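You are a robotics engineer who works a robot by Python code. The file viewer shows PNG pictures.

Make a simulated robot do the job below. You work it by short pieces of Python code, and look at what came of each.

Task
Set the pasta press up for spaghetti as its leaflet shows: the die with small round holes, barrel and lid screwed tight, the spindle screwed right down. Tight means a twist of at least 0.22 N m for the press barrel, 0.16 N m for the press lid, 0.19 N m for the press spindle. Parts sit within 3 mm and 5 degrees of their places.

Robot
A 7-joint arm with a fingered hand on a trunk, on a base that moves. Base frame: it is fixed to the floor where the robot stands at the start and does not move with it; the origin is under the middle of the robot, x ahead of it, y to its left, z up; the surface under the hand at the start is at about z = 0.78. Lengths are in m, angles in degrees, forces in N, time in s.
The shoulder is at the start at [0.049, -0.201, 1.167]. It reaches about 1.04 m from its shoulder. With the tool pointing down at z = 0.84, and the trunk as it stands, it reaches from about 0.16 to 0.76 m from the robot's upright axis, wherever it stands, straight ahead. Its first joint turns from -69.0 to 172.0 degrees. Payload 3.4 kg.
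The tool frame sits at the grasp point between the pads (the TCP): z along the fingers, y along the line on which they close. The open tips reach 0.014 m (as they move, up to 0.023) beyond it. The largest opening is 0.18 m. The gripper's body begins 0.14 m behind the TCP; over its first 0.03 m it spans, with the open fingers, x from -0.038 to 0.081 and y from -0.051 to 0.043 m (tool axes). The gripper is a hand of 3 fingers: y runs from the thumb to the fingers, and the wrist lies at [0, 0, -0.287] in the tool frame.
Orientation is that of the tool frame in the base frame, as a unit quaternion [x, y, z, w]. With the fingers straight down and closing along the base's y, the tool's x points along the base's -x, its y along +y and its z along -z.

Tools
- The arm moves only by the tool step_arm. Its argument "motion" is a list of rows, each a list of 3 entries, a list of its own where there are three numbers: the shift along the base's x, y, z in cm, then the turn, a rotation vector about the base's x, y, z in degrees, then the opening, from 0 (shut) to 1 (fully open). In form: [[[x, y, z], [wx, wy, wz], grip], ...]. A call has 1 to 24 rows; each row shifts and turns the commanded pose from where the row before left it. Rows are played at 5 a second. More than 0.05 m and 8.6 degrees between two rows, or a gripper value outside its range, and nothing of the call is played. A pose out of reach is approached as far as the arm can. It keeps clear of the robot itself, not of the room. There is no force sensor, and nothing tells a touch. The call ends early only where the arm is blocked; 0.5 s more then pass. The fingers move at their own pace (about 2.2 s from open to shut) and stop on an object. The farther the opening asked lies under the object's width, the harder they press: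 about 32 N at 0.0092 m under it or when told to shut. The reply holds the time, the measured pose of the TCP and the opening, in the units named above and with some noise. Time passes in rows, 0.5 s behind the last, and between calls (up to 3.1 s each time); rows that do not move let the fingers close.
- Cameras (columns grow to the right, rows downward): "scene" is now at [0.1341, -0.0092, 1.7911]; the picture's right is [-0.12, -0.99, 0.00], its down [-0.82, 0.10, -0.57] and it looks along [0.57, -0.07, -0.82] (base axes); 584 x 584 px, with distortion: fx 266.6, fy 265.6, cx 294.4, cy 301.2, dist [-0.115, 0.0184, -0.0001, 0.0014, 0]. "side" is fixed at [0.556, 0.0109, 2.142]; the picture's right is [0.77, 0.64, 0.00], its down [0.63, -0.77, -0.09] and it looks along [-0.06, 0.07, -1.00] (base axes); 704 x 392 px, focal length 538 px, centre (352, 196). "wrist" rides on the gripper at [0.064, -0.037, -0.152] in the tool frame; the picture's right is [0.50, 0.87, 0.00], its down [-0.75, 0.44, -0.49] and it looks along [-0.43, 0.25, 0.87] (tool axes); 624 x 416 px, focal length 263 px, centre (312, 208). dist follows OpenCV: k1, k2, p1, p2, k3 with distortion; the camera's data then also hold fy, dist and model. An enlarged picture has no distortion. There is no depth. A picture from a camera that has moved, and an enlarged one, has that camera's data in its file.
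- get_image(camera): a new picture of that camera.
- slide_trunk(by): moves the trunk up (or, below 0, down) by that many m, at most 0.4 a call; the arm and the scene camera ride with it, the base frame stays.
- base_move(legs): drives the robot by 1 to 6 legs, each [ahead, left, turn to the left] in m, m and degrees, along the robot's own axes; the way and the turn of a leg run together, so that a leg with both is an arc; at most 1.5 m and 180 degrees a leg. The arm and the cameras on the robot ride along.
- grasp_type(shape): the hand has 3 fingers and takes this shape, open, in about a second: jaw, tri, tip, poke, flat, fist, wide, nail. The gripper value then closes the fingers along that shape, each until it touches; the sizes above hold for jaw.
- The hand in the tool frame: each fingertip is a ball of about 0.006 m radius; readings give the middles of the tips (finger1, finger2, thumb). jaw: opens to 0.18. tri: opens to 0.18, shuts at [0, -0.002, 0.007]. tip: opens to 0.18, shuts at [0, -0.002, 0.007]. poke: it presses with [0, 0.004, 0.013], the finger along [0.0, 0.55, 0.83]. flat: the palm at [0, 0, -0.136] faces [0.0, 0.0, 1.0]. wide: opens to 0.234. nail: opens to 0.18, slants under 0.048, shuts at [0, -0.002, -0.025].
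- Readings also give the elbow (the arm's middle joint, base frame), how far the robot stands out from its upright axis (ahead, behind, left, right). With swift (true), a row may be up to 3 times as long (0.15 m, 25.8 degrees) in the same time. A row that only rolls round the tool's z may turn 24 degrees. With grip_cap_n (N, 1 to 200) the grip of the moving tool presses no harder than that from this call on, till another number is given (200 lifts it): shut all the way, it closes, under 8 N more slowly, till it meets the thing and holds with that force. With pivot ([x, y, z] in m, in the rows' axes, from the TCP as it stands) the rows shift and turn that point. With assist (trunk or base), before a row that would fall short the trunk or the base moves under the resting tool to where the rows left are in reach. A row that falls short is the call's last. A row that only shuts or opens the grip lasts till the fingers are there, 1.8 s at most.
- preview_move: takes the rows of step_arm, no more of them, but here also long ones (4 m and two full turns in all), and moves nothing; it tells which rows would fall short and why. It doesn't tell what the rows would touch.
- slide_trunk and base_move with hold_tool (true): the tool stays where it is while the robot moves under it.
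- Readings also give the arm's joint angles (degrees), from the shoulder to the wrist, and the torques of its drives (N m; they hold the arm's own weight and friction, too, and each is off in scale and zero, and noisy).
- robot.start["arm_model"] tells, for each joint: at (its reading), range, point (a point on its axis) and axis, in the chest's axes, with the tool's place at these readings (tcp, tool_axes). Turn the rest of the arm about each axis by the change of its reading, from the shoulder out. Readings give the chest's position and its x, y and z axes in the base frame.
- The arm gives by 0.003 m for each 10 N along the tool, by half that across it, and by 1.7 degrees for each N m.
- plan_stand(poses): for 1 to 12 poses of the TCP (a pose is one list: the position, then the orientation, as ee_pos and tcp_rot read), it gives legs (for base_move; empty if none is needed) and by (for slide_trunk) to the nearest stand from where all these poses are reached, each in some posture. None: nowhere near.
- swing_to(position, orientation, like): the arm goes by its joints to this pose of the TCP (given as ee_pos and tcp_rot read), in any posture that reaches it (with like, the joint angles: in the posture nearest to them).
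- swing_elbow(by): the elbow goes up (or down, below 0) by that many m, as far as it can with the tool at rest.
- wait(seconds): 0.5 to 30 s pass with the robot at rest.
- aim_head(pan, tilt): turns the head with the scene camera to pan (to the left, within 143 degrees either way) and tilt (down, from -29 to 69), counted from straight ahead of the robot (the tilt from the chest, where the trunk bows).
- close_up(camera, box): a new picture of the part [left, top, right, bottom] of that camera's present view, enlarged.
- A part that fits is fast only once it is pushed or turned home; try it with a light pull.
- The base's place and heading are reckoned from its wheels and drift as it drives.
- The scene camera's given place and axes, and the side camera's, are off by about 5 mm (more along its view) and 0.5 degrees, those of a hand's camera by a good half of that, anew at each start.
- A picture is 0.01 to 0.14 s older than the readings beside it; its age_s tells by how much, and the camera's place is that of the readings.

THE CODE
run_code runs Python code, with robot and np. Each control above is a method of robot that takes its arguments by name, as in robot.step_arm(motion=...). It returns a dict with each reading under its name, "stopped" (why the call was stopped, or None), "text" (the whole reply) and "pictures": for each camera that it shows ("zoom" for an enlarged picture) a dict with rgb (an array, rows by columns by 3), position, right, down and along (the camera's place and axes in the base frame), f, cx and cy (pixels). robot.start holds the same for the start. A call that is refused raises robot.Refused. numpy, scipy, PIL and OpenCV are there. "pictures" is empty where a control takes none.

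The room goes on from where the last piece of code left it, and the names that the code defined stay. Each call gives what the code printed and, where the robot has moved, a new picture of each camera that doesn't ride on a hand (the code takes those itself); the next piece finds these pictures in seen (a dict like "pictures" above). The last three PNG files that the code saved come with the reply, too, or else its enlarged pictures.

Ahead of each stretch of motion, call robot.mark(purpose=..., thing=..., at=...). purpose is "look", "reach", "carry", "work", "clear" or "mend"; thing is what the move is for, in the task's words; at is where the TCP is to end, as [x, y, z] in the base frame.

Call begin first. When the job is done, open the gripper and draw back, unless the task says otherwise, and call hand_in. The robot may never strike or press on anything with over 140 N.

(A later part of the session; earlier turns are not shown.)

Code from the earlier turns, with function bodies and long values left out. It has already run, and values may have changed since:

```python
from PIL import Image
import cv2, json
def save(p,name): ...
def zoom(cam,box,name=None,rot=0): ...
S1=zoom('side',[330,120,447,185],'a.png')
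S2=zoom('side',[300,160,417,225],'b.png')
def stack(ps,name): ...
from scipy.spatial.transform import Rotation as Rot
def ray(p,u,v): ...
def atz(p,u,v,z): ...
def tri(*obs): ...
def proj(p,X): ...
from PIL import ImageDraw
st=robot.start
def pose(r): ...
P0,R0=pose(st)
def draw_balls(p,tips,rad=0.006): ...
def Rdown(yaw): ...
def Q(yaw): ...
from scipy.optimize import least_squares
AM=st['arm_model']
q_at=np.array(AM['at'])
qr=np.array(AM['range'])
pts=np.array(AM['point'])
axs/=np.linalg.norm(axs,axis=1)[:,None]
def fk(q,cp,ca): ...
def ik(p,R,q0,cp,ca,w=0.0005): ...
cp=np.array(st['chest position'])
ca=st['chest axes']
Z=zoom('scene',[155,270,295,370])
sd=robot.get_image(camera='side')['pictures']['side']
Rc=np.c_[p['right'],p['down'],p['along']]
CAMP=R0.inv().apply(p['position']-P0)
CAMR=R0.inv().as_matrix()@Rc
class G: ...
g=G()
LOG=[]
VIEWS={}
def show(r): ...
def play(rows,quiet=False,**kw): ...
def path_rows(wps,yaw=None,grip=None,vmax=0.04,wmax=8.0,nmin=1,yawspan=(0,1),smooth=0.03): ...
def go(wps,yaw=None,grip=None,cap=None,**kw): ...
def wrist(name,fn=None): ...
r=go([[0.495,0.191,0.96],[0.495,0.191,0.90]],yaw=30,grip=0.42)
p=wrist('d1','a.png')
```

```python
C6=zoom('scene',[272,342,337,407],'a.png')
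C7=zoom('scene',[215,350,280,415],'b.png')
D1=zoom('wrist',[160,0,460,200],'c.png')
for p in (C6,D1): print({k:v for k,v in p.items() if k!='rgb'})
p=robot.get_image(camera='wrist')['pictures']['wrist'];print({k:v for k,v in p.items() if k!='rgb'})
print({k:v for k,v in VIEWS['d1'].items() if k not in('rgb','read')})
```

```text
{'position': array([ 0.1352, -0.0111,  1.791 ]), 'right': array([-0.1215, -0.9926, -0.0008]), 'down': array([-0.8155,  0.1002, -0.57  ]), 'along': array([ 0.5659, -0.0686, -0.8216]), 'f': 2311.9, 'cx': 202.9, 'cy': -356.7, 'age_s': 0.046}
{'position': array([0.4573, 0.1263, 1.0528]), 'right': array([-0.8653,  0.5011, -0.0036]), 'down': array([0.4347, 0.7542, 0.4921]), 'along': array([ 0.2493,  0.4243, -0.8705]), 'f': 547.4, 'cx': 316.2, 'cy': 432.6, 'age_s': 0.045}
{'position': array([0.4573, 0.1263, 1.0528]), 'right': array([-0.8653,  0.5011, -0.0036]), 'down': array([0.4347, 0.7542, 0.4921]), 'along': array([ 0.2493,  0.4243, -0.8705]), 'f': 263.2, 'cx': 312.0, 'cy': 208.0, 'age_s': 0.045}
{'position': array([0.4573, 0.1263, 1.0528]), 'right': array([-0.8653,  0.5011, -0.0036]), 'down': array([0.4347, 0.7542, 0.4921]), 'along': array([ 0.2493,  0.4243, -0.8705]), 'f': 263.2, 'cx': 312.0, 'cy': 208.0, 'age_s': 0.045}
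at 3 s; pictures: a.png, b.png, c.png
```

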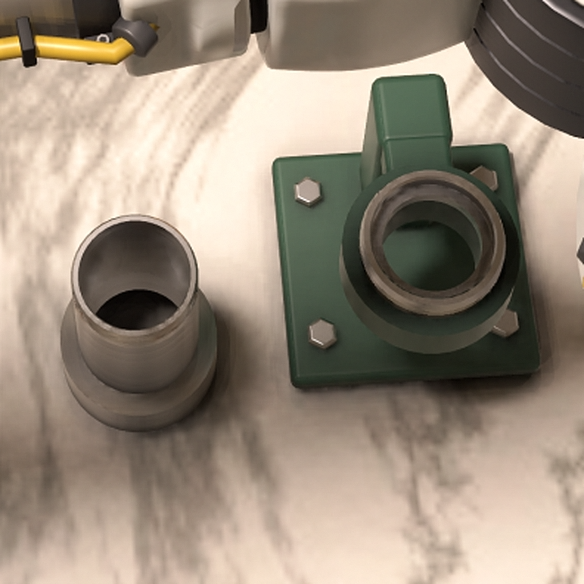

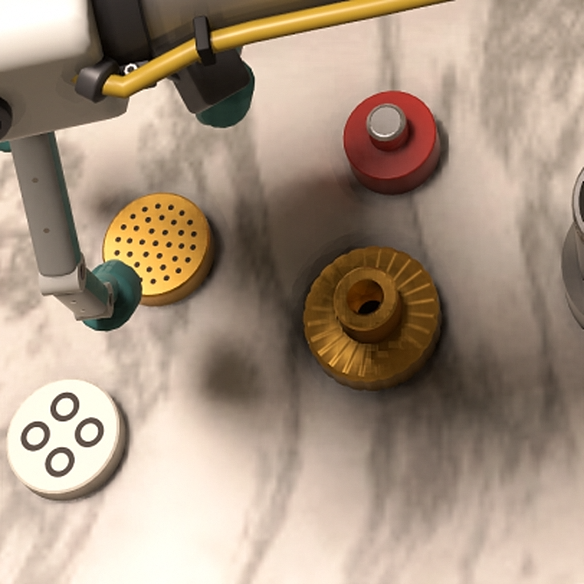

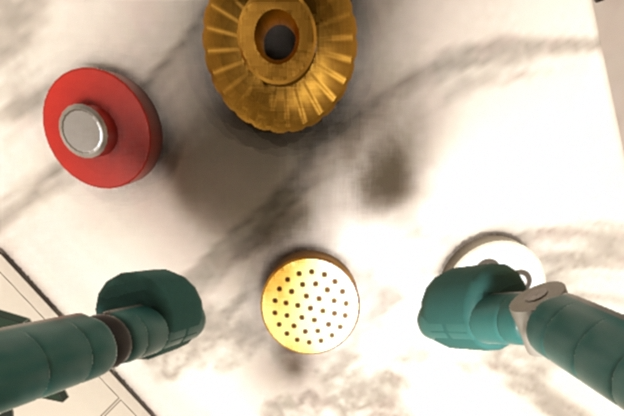

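```python
from scipy.ndimage import map_coordinates, gaussian_filter
def circ(c,r,a): 
    a=np.radians(a); return np.array(c)+r*np.c_[np.cos(a),np.sin(a),0*a]
def atz_many(p,uv,z):
    d=np.array(p['along'])+np.outer((uv[:,0]-p['cx'])/p['f'],p['right'])+np.outer((uv[:,1]-p['cy'])/p['f'],p['down'])
    o=np.array(p['position']); return o+d*((z-o[2])/d[:,2])[:,None]
def fit_circle(p,c0,r0,arc=(0,360),search=(5,3,2),pol=0,fixr=False,ret_pts=False):
    img=gaussian_filter(p['rgb'].astype(float),(0.7,0.7,0)); c=np.array(c0,float); r=r0
    arcs=[arc] if np.ndim(arc)==1 else arc
    a=np.concatenate([np.arange(x,y,2.) for x,y in arcs])
    for s in search:
        uv=proj(p,circ(c,r,a)); t=proj(p,circ(c,r,a+0.5))-uv; n=np.c_[t[:,1],-t[:,0]]; n/=np.linalg.norm(n,axis=1)[:,None]
        out=proj(p,circ(c,r*1.01,a))-uv; n*=np.sign((n*out).sum(1))[:,None]
        ss=np.arange(-s-.5,s+.51,.25); X=uv[:,None]+n[:,None]*ss[None,:,None]
        pr=np.stack([map_coordinates(img[...,k],[X[...,1],X[...,0]],order=1,mode='nearest') for k in range(3)],-1)
        d=pr[:,4:]-pr[:,:-4]; sc=ss[2:-2]
        m=np.linalg.norm(d,axis=-1) if pol==0 else np.maximum(pol*d.sum(-1),0)
        k=m.argmax(1); E=uv+n*sc[k][:,None]; st_=m.max(1)
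        ok=(st_>6)&(E[:,0]>1)&(E[:,1]>1)&(E[:,0]<img.shape[1]-2)&(E[:,1]<img.shape[0]-2)
        E=E[ok]; W=atz_many(p,E,c[2])[:,:2]; px=np.linalg.norm(c-p['position'])/p['f']
        f=lambda x:(np.linalg.norm(W-x[:2],axis=1)-(r0 if fixr else x[2]))/px
        sol=least_squares(f,[c[0],c[1],r],loss='cauchy',f_scale=0.5,x_scale=1e-3)
        c[:2]=sol.x[:2]; r=r0 if fixr else sol.x[2]
    res=np.median(np.abs(sol.fun))
    return (c,r,res,E) if ret_pts else (c,r,res)
def overlay(p,circles,k=1,pts=None):
    im=Image.fromarray(p['rgb']); im=im.resize((im.width*k,im.height*k),Image.BICUBIC); d=ImageDraw.Draw(im)
    cols=[(255,0,0),(0,255,0),(0,128,255),(255,0,255),(0,255,255),(255,255,0)]
    for i,(c,r) in enumerate(circles):
        for u,v in (proj(p,circ(c,r,np.arange(0,360,4.)))+0.5)*k-0.5: d.point([round(u),round(v)],fill=cols[i%6]); 
        u,v=(proj(p,c)[0]+.5)*k-.5; d.line([u-3,v,u+3,v],fill=cols[i%6]); d.line([u,v-3,u,v+3],fill=cols[i%6])
    return im
OBS=[]  # (name, camkind, view, centre on plane, radius)
def obs(name,kind,p,uv,z,r0,**kw):
    c,r,res=fit_circle(p,atz(p,*uv,z),r0,**kw); print(name,kind,c,round(r*2000,2),round(res,2)); OBS.append((name,kind,p,c,r)); return c,r
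a=[obs('die','wrist',D1,(310,303),0.795,0.0235),obs('plk','wrist',D1,(82,129),0.82,0.008)]
b=[obs('die','scene',C7,(157,243),0.795,0.0235,arc=(-170,90)),obs('plk','scene',C7,(386,122),0.82,0.008),obs('lidb','scene',C7,(366,297),0.815,0.0135),obs('die4','scene',C7,(64,434),0.795,0.0235)]
c_=[obs('die','side',S2,(479,463-392),0.795,0.0235),obs('plk','side',S2,(385,714-392),0.82,0.008),obs('lidb','side',S2,(255,571-392),0.815,0.0135)]
overlay(D1,a,2).save('a.png');overlay(C7,b,2).save('b.png');overlay(S2,c_,2).save('c.png')
```

```text
die wrist [0.4992 0.1908 0.795 ] 46.16 0.24
plk wrist [0.5356 0.084  0.82  ] 16.28 0.42
die scene [0.4952 0.1913 0.795 ] 45.63 0.35
plk scene [0.5292 0.0847 0.82  ] 13.84 0.22
lidb scene [0.4527 0.0971 0.815 ] 27.73 0.35
die4 scene [0.4164 0.2293 0.795 ] 47.14 0.31
die side [0.4956 0.1931 0.795 ] 46.2 0.22
plk side [0.5325 0.086  0.82  ] 14.06 0.22
lidb side [0.4536 0.0975 0.815 ] 26.21 0.19
at 3 s; pictures: a.png, b.png, c.png
```

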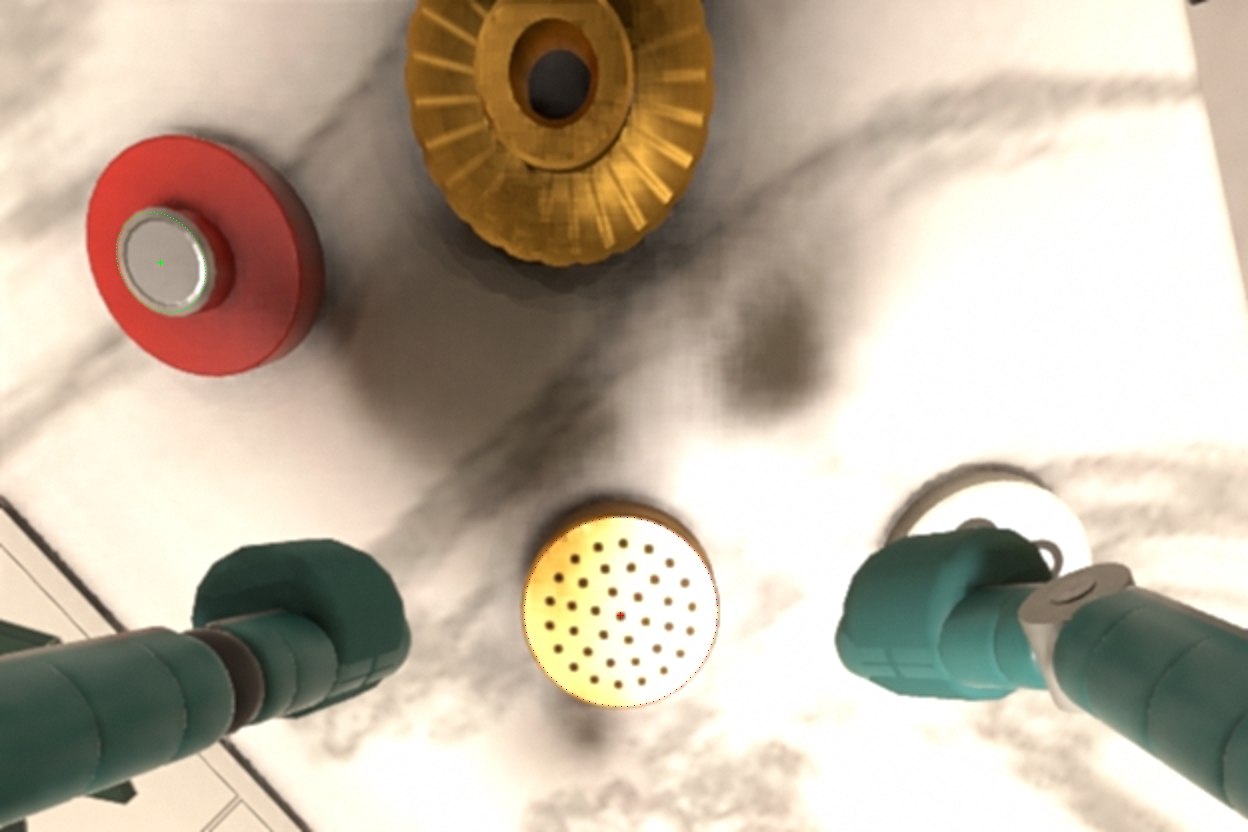

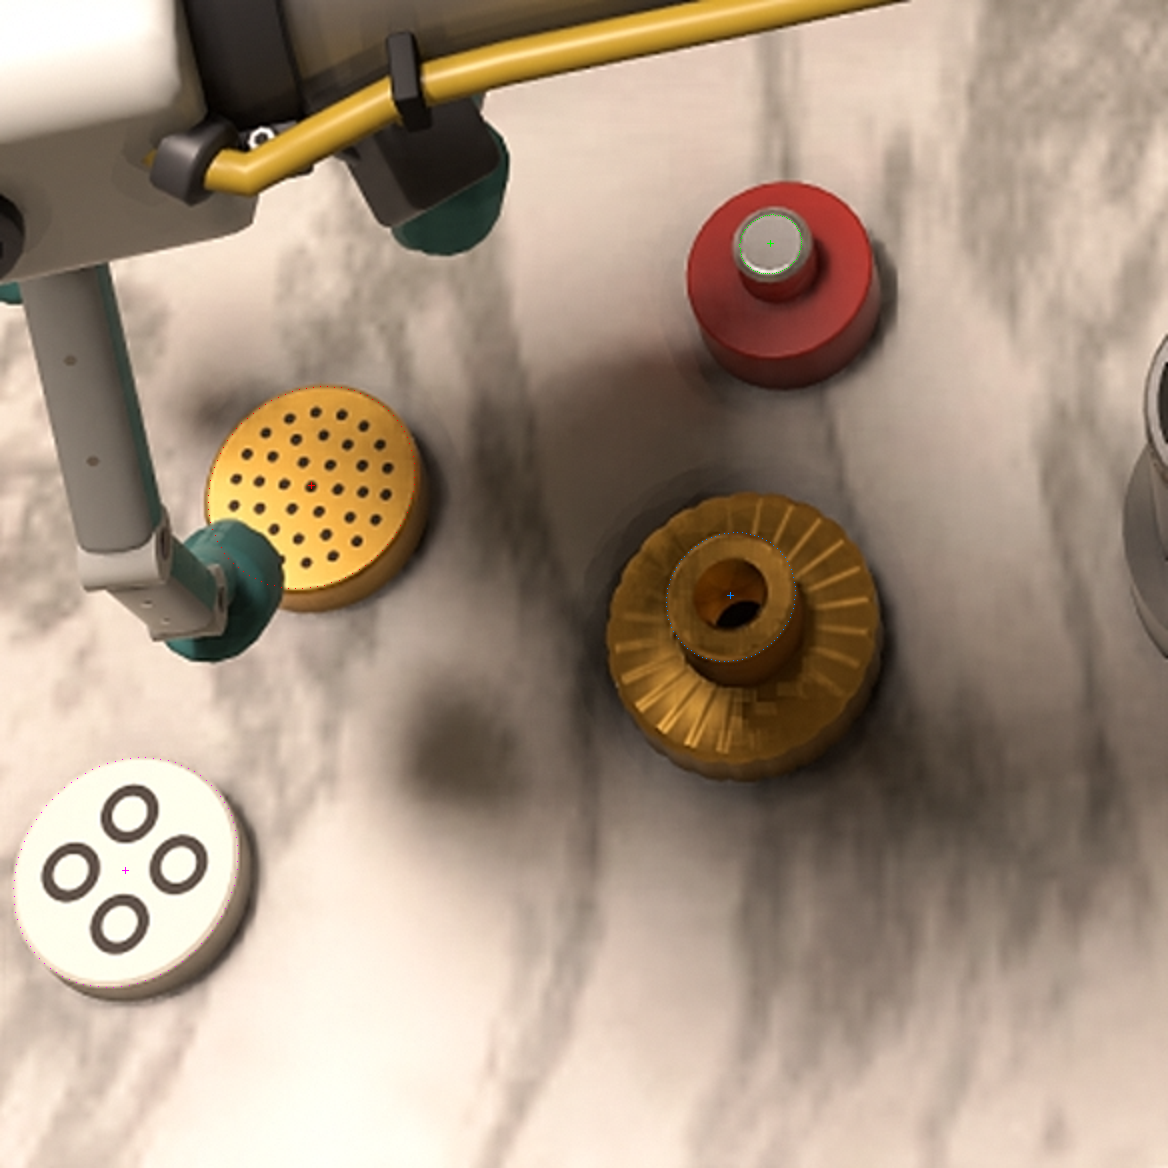

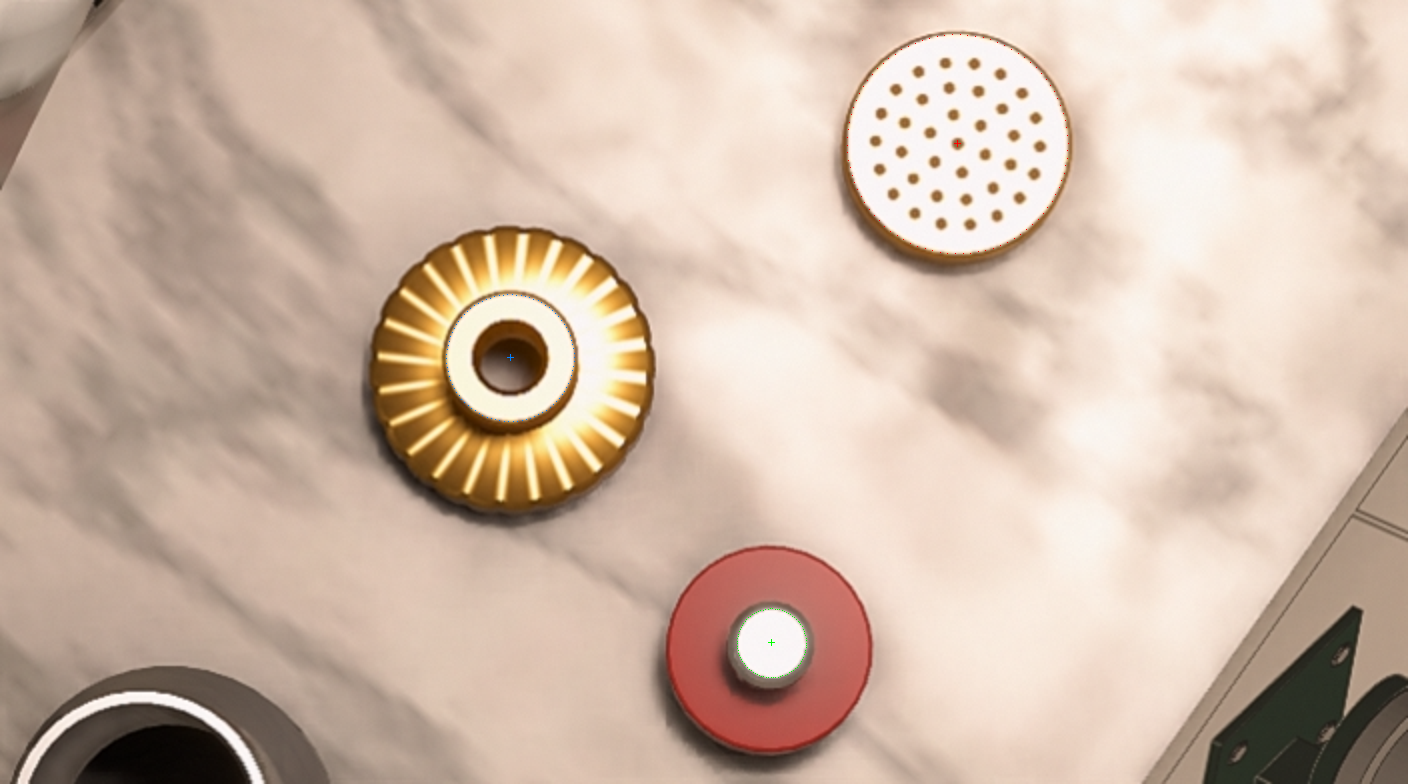

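```python
r=go([[0.4962,0.192,0.812]],grip=0.36,vmax=0.03)
p=wrist('d2'); print(p['position'], pose(r)[0]+pose(r)[1].apply(CAMP))
D2=zoom('wrist',[192,110,432,270],'a.png')
C8=zoom('scene',[207,355,257,405],'b.png')
S8=zoom('side',[320,140,437,205],'c.png')
```

```text
t 4.0 pos [0.4955 0.1925 0.8123] err mm [-0.7  0.5  0.3] rot err [ 0.    0.   -0.09] w 0.0637 stopped None
  q [92.0, -0.1, -96.1, 95.9, 85.7, -84.4, -23.6] tau [19.51, -1.44, 11.78, -0.13, -1.22, 0.27, -0.04]
  tips [[0.033, 0.02, 0.0079], [-0.0328, 0.0205, 0.0079], [-0.0009, -0.0385, 0.0073]]
[0.4583 0.1285 0.965 ] [0.4588 0.1282 0.9648]
at 4 s; pictures: scene, side, a.png, b.png, c.png
```

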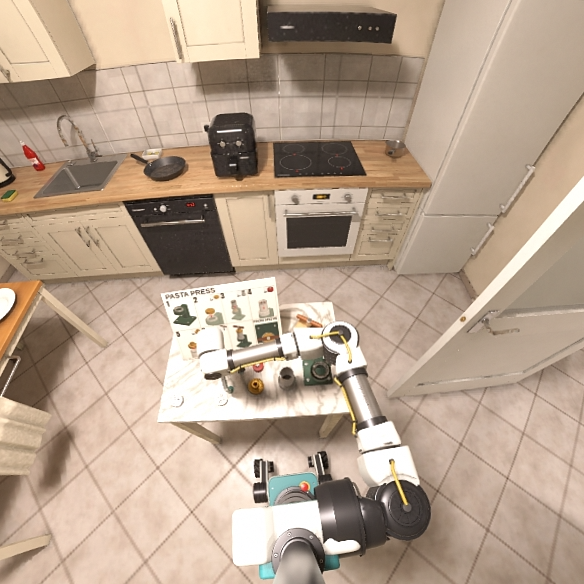

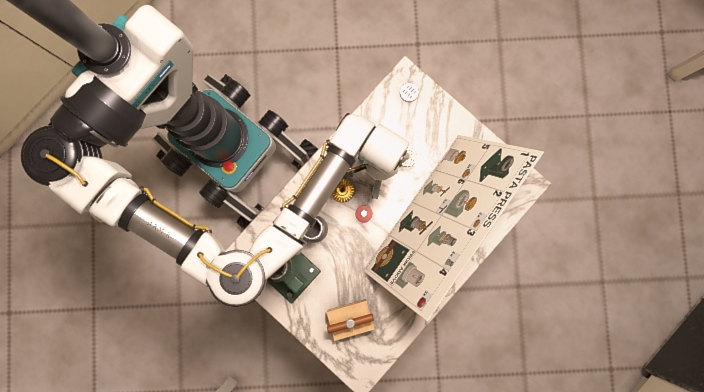

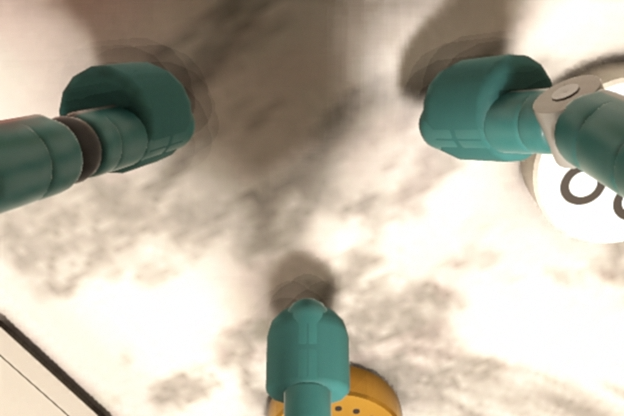

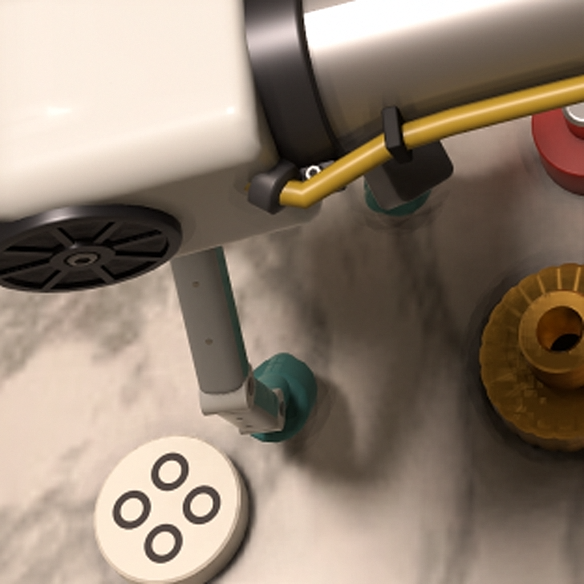

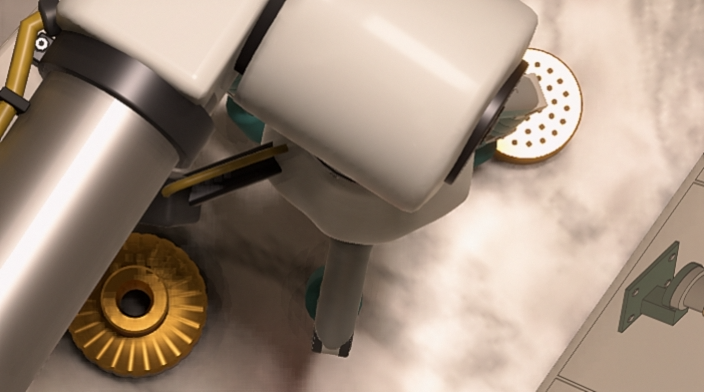

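```python
save(VIEWS['d2'],'a.png')
a=[obs('die_b','side',S8,(526,104),0.795,0.023,arc=(-60,130))]
D3=zoom('wrist',[230,220,410,340])
print(atz(D3,312,208,0.795))
overlay(S8,a,2).save('b.png')
overlay(D3,a,2).save('c.png')
print(LOG[-1][0]['text'])
```

```text
die_b side [0.5262 0.2669 0.795 ] 46.15 0.03
[0.5372 0.2781 0.795 ]
t: 4.0
ee_pos: [0.4955, 0.1925, 0.8123]
tcp_rot: [-0.258, 0.966, 0.0, 0.0]
width: 0.0637
shape: jaw
fingertips: [[0.033, 0.02, 0.0079], [-0.0328, 0.0205, 0.0079], [-0.0009, -0.0385, 0.0073]]
joint angles: [92.0, -0.1, -96.1, 95.9, 85.7, -84.4, -23.6]
joint torques: [19.51, -1.44, 11.78, -0.13, -1.22, 0.27, -0.04]
elbow: [0.4318, -0.1688, 1.144]
joints allow a turn about the tool's z of: [200.0, -140.0]
trunk travel left (down, up): [-0.275, 0.267]
robot x, y, heading: [-0.0015, -0.0029, -0.2]
stands out: [0.543, 0.255, 0.265, 0.261]
chest position: [0.0332, -0.0011, 1.1672]
chest axes: [[0.995, 0.0001, -0.1001], [0.0, 1.0, 0.0012], [0.1001, -0.0011, 0.995]]
head pan, tilt: [-7.0, 55.0]
at 4 s; pictures: a.png, b.png, c.png
```

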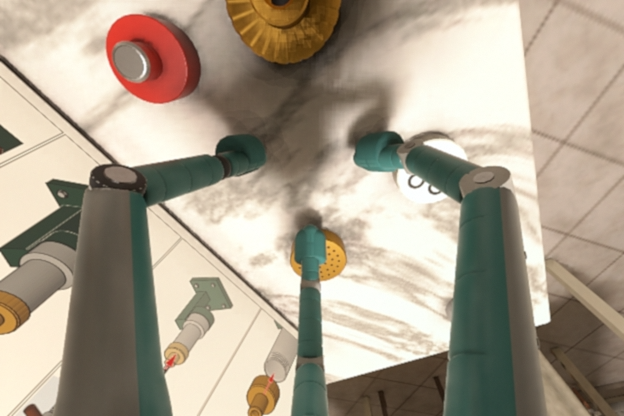

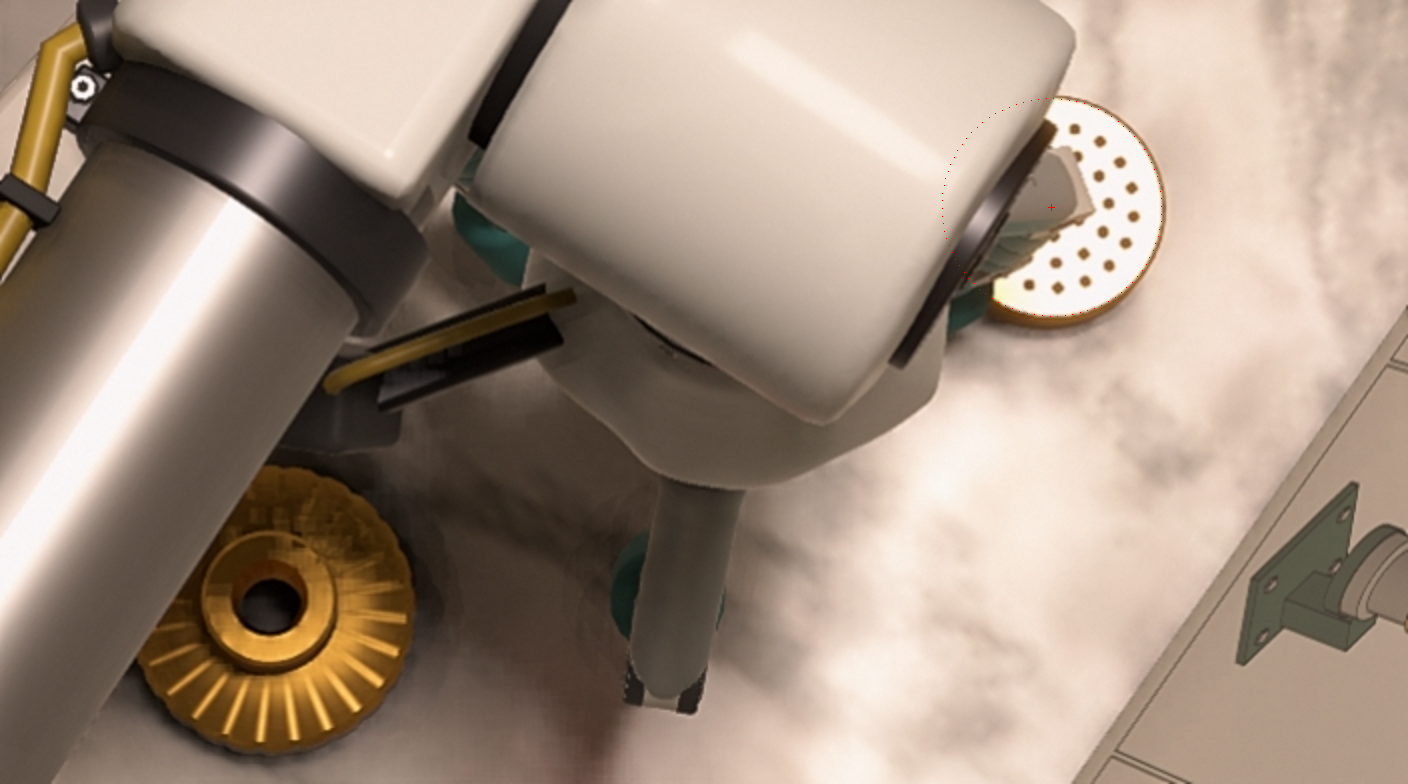

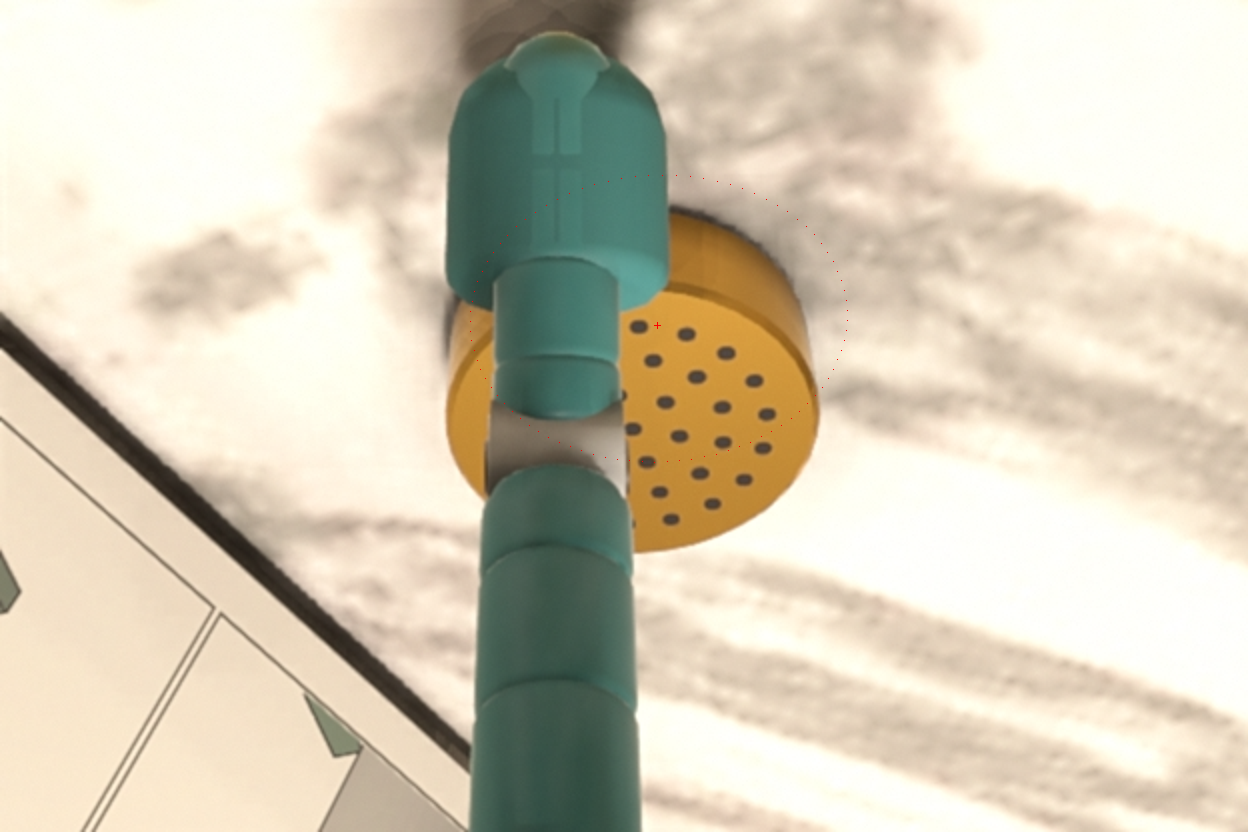

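```python
print(S8['age_s'],D3['age_s'])
S9=zoom('side',[330,130,447,195]);D4=zoom('wrist',[230,220,410,340])
print(S9['age_s'],D4['age_s'],D4['position'])
a=fit_circle(S9,[0.5262,0.2669,0.795],0.023,arc=(-60,130));print(a)
overlay(S9,[a[:2]],2).save('a.png')
b=fit_circle(D4,atz(D4,315,208,0.795),0.0235,arc=(30,220));print(b)
overlay(D4,[b[:2]],2).save('b.png')
print({k:v['age_s'] for k,v in seen.items()})
```

```text
0.102 0.027
0.102 0.027 [0.4582 0.1285 0.965 ]
(array([0.5262, 0.2669, 0.795 ]), np.float64(0.023029833012577227), np.float64(0.2139652770697495))
(array([0.5369, 0.2792, 0.795 ]), np.float64(0.023840547930708143), np.float64(0.1856575095882419))
{'scene': 0.028, 'side': 0.102}
at 4 s; pictures: a.png, b.png
```

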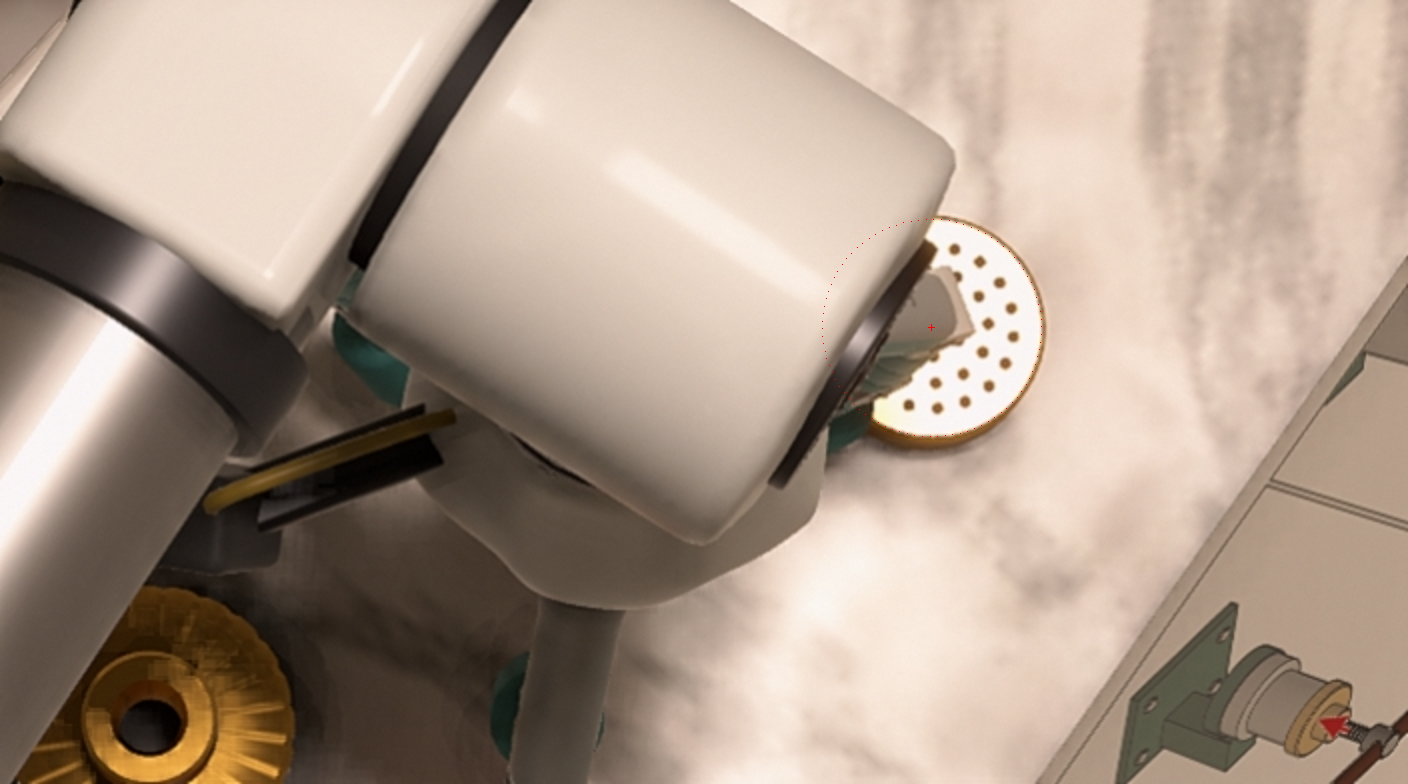

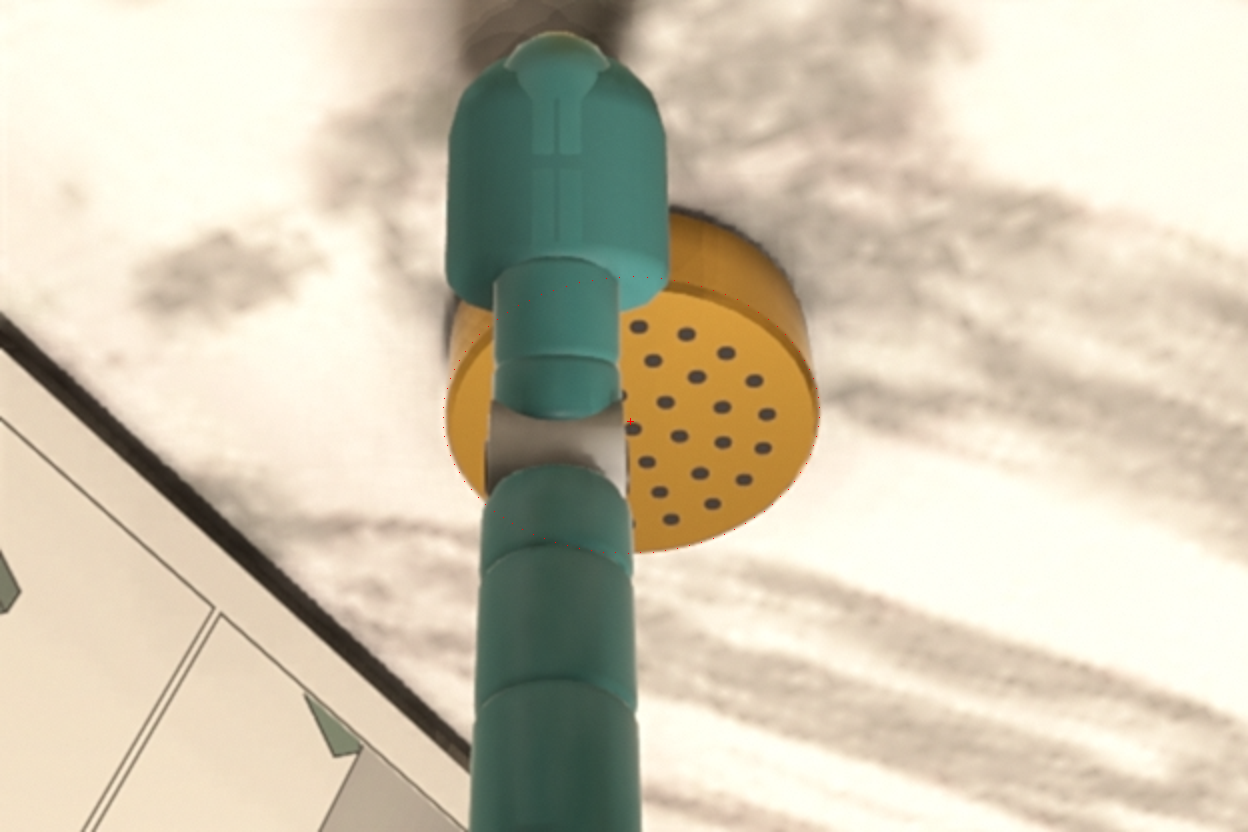

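```python
r=robot.wait(seconds=0.5); g.last=r; show(r)
S9=zoom('side',[330,110,447,175],'a.png');D4=zoom('wrist',[222,220,402,340],'b.png')
print(S9['age_s'],D4['age_s'],D4['position'])
```

```text
t 5.0 pos [0.4955 0.1923 0.8123] err mm [-0.7  0.3  0.3] rot err [ 0.    0.   -0.09] w 0.0637 stopped None
  q [92.0, -0.1, -96.1, 96.0, 85.6, -84.4, -23.5] tau [20.04, -1.9, 12.36, -0.68, -1.04, 0.29, -0.11]
  tips [[0.033, 0.02, 0.0079], [-0.0328, 0.0205, 0.0079], [-0.0009, -0.0385, 0.0073]]
0.081 0.039 [0.4583 0.1285 0.9651]
at 5 s; pictures: scene, side, a.png, b.png
```

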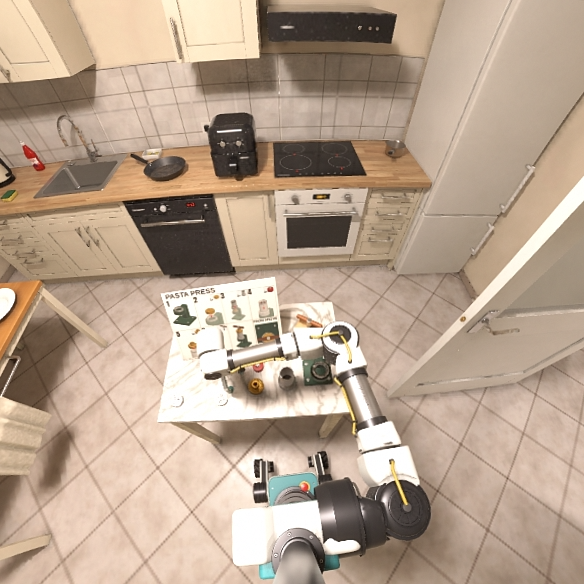

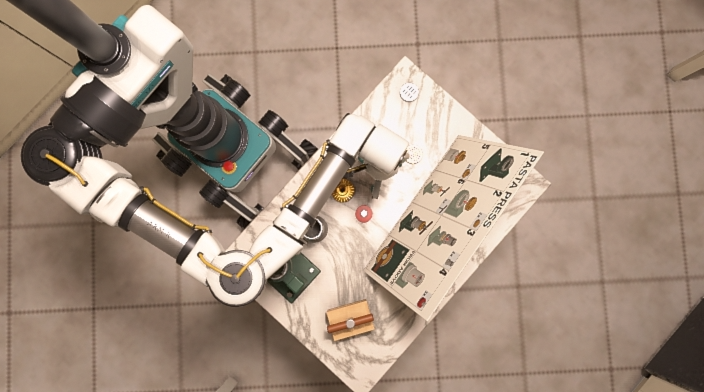

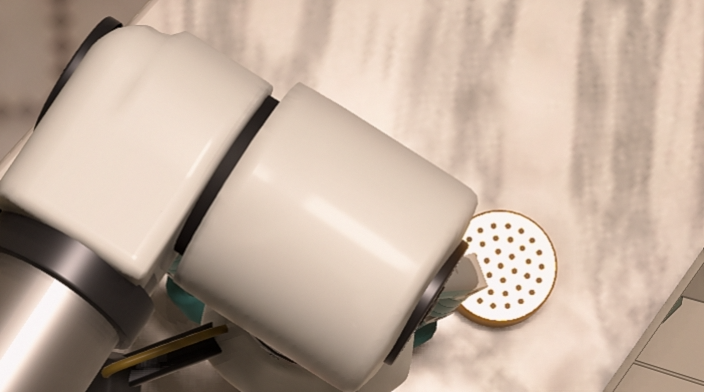

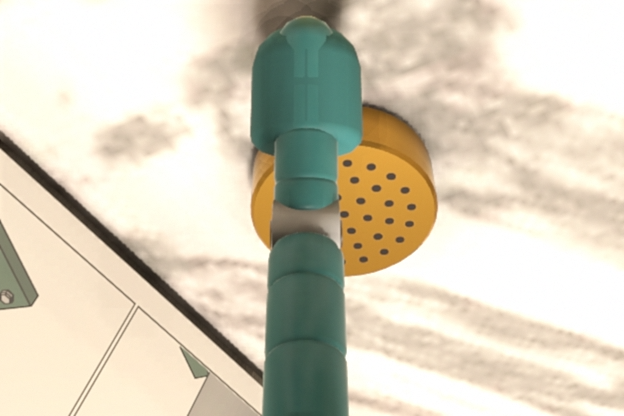

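```python
def holes(p,c,rad,dark=True):
    """centres of the dark holes near c, as points on the plane of c"""
    im=p['rgb'].astype(float).mean(-1); uv0=proj(p,c)[0]; px=np.linalg.norm(c-p['position'])/p['f']
    s=0.0007/px; L=gaussian_filter(im,s*2.2)-gaussian_filter(im,s)
    from scipy.ndimage import maximum_filter
    m=(L==maximum_filter(L,int(0.003/px)|1))&(L>8); v,u=np.nonzero(m); out=[]
    for a,b in zip(u,v):
        if 1<=a<im.shape[1]-1 and 1<=b<im.shape[0]-1:
            du=(L[b,a+1]-L[b,a-1])/2/(2*L[b,a]-L[b,a+1]-L[b,a-1]); dv=(L[b+1,a]-L[b-1,a])/2/(2*L[b,a]-L[b+1,a]-L[b-1,a]); out.append([a+du,b+dv])
    W=atz_many(p,np.array(out),c[2]); return W[np.linalg.norm(W-c,axis=1)<rad]
def fit_die(p,c):
    c=np.array(c,float); W=holes(p,c,0.02)[:,:2]; R=0.0172
    def f(x):
        d=np.linalg.norm(W-x[:2],axis=1); k=np.round(d/(x[2]/3)); return (d-k*x[2]/3)*1000
    s=least_squares(f,[c[0],c[1],R],loss='cauchy',f_scale=0.1,x_scale=1e-3)
    return np.r_[s.x[:2],c[2]],s.x[2],len(W),np.median(np.abs(s.fun))
for n,p,c in [('S1',S1,[0.4956,0.1931,.795]),('S2',S2,[0.4956,0.1931,.795]),('C7',C7,[0.4952,0.1913,.795]),('D1',D1,[0.4992,0.1908,.795]),('S9',S9,atz(S9,499,265,.795)),('D4',D4,atz(D4,344,213,.795))]:
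    print(n,fit_die(p,c))
E1=zoom('wrist',[90,0,270,120],'a.png');E2=zoom('wrist',[350,110,500,210],'b.png');E3=zoom('wrist',[200,0,380,120],'c.png')
```

```text
S1 (array([0.4956, 0.1932, 0.795 ]), np.float64(0.017260415207166455), 37, np.float64(0.06701161938834146))
S2 (array([0.4956, 0.1931, 0.795 ]), np.float64(0.017249694372409946), 37, np.float64(0.030386833108249356))
C7 (array([0.4951, 0.1915, 0.795 ]), np.float64(0.017056048655468555), 37, np.float64(0.2986073068038733))
D1 (array([0.4993, 0.1909, 0.795 ]), np.float64(0.01720918828579953), 37, np.float64(0.10753779876963854))
S9 (array([0.5325, 0.2822, 0.795 ]), np.float64(0.017238060261635952), 38, np.float64(0.36296761066434424))
D4 (array([0.5122, 0.2862, 0.795 ]), np.float64(-0.0015858811621142384), 25, np.float64(0.05933034704514242))
at 5 s; pictures: a.png, b.png, c.png
```

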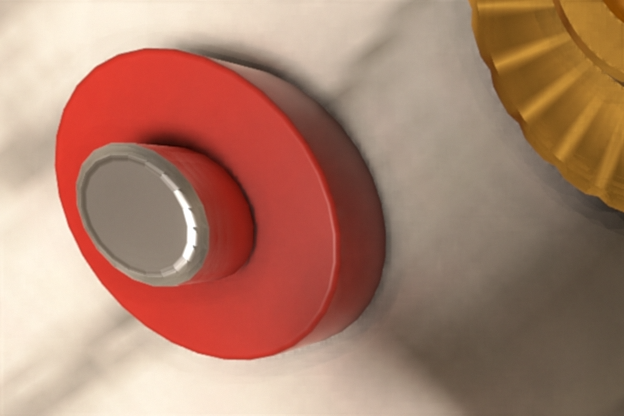

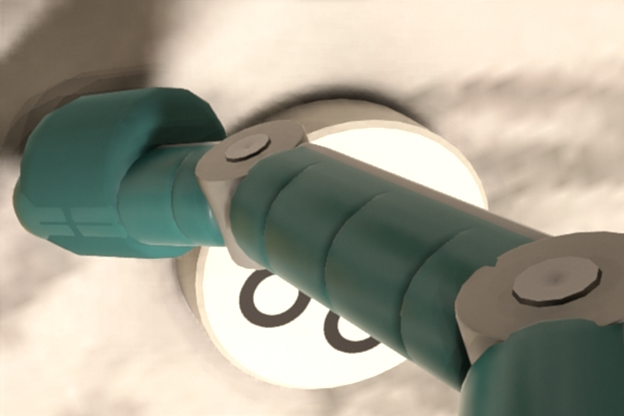

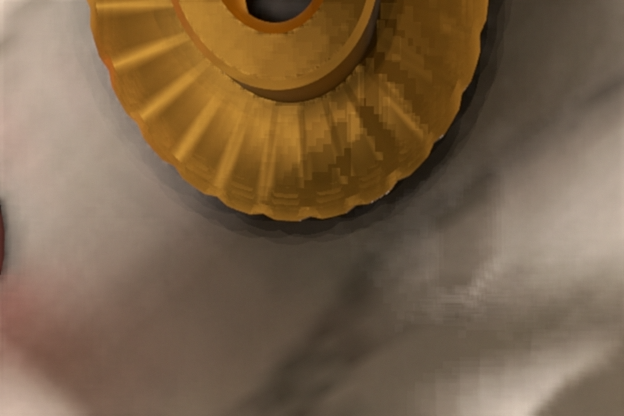

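```python
def ortho(p,x0,x1,y0,y1,z,res=0.0005):
    xs=np.arange(x1,x0,-res);ys=np.arange(y1,y0,-res);X,Y=np.meshgrid(xs,ys,indexing='ij')
    uv=proj(p,np.c_[X.ravel(),Y.ravel(),np.full(X.size,z)])
    return cv2.remap(p['rgb'],uv[:,0].reshape(X.shape).astype('f4'),uv[:,1].reshape(X.shape).astype('f4'),cv2.INTER_CUBIC)
W5=wrist('d3')
sd0=st['pictures']['side']
ims=[ortho(p,0.36,0.62,0.05,0.42,0.782) for p in (VIEWS['d1'],W5,sd0)]
Image.fromarray(np.vstack(ims)).save('a.png')
b=fit_circle(D4,atz(D4,344,208,0.795),0.0232,arc=[(20,50),(90,200)]);print(b)
overlay(D4,[(b[0],b[1])]+[(b[0]-[0,0,h],0.0236) for h in (0.010,0.012,0.014)],2).save('b.png')
# plunger top disc in d1 and d3
a1=fit_circle(D1,atz(D1,97,127,0.80),0.021);a2=fit_circle(E1,atz(E1,195,203,0.80),0.021);a3=fit_circle(S2,atz(S2,385,325,0.80),0.021);print(a1,a2,a3)
Image.fromarray(np.vstack([np.array(overlay(D1,[a1[:2]])),np.array(overlay(E1,[a2[:2]]))])).save('c.png')
```

```text
(array([0.5368, 0.2793, 0.795 ]), np.float64(0.02365789911366846), np.float64(0.18014914350825037))
(array([0.5364, 0.0834, 0.8   ]), np.float64(0.02122306261596846), np.float64(0.21235742823861203)) (array([0.5375, 0.0842, 0.8   ]), np.float64(0.02124830727302292), np.float64(0.43957148386426725)) (array([0.5323, 0.0864, 0.8   ]), np.float64(0.021108831013767617), np.float64(0.2865850966522048))
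at 5 s; pictures: a.png, b.png, c.png
```

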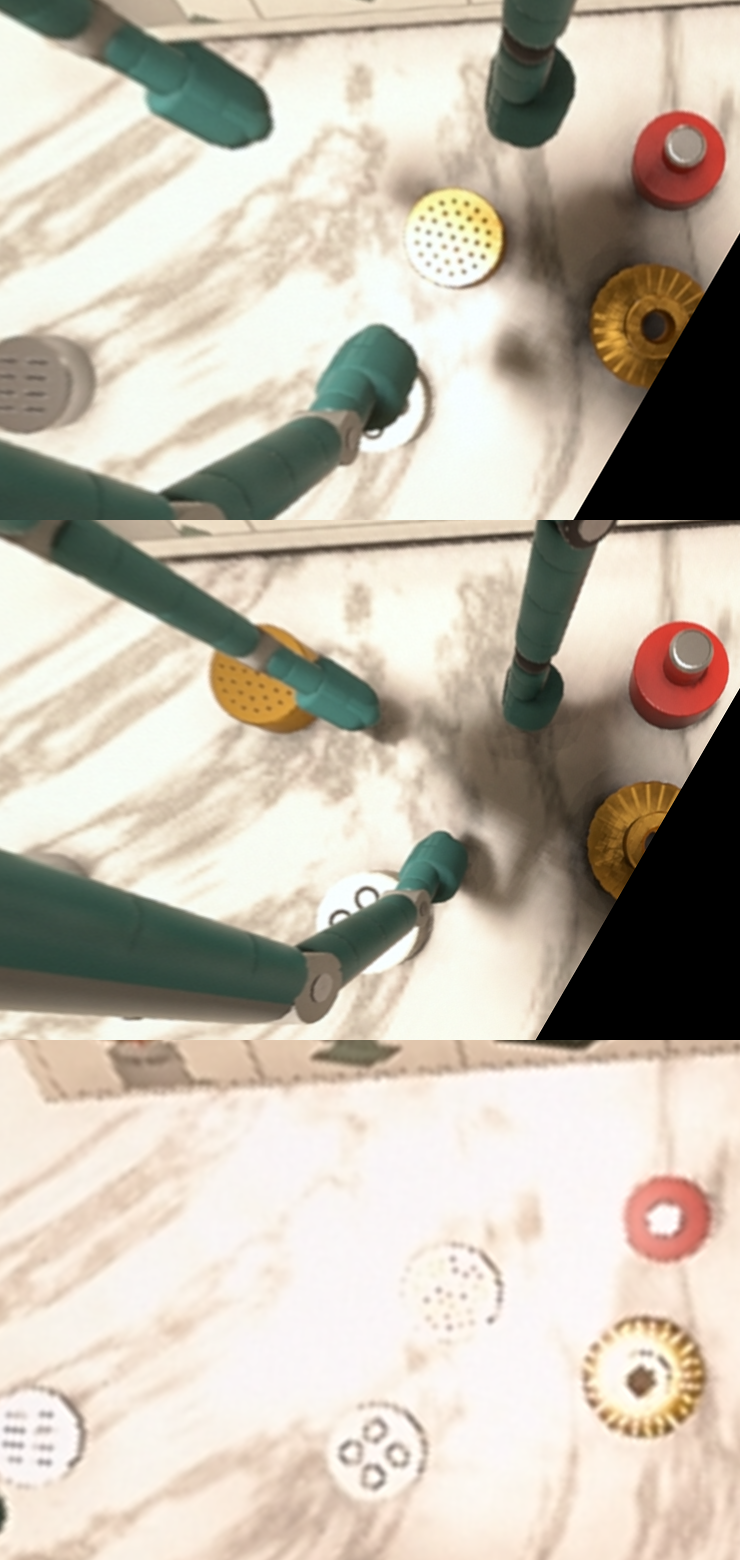

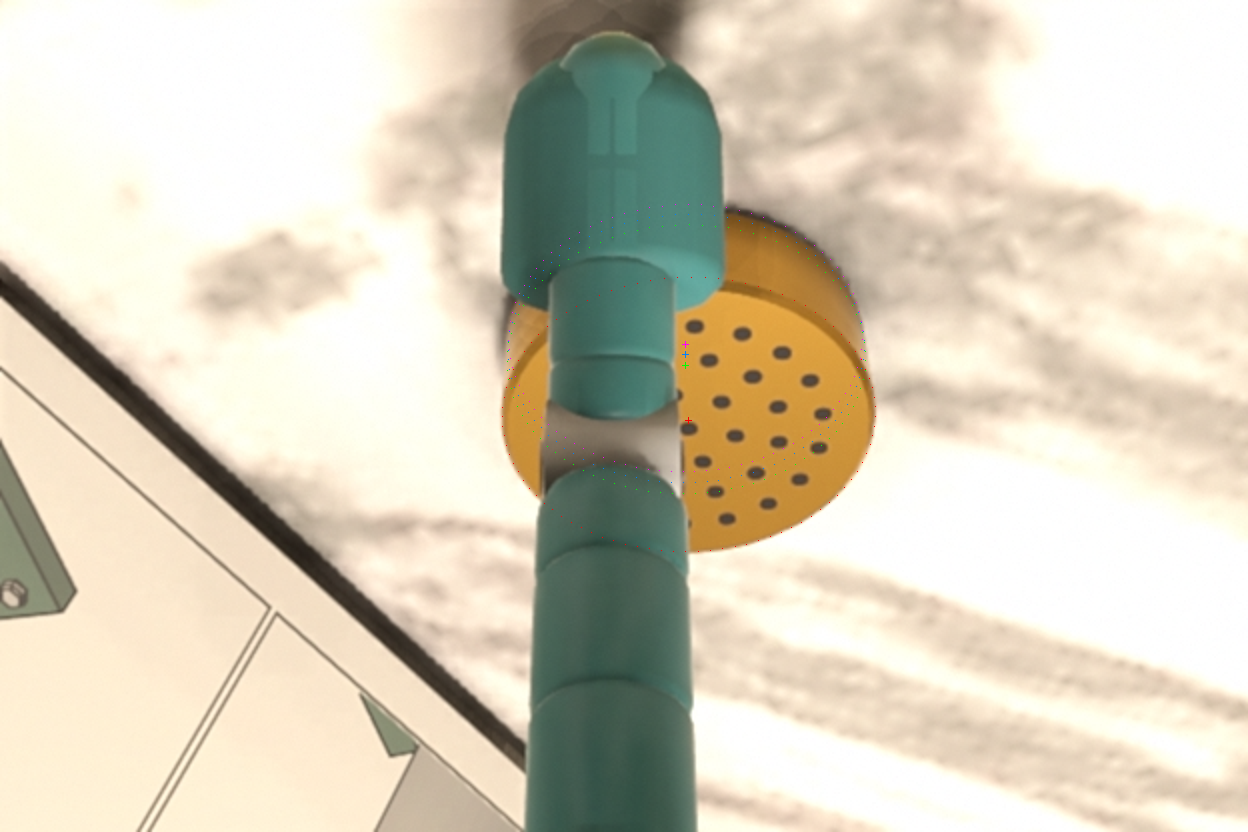

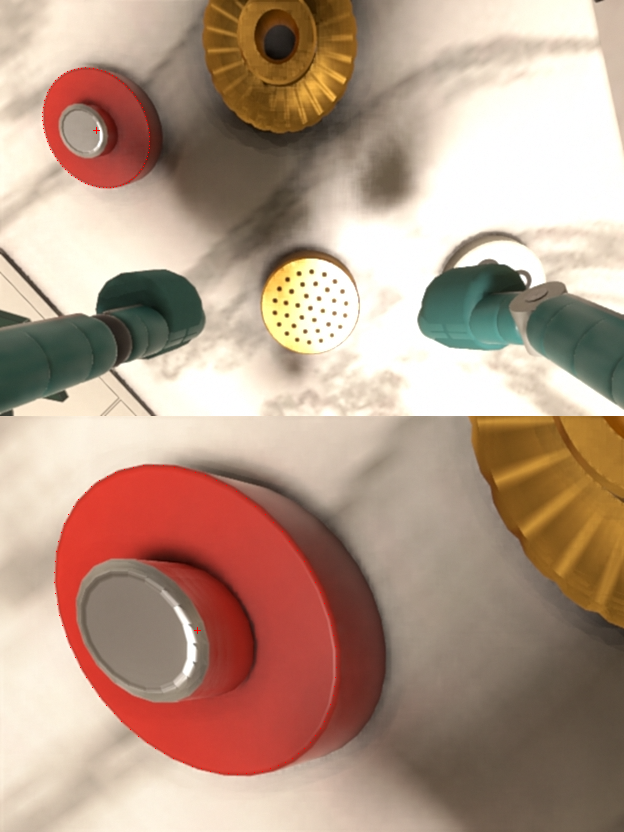

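```python
def toolpose(p):
    Rc=np.c_[p['right'],p['down'],p['along']]; Rt=Rc@CAMR.T
    return np.array(p['position'])-Rt@CAMP, Rt
F1=zoom('wrist',[222,125,282,185]);F2=zoom('wrist',[340,120,400,180]);F3=zoom('wrist',[282,210,342,270])
Pt,Rt=toolpose(F1); print(Pt)
tips=Pt+np.array(g.last['fingertips'])@Rt.T
Image.fromarray(np.vstack([np.array(draw_balls(p,tips)) for p in (F1,F2,F3)])).save('a.png')
print(F1['f'])
```

```text
[0.4954 0.1927 0.8127]
1824.8
at 5 s; pictures: a.png
```

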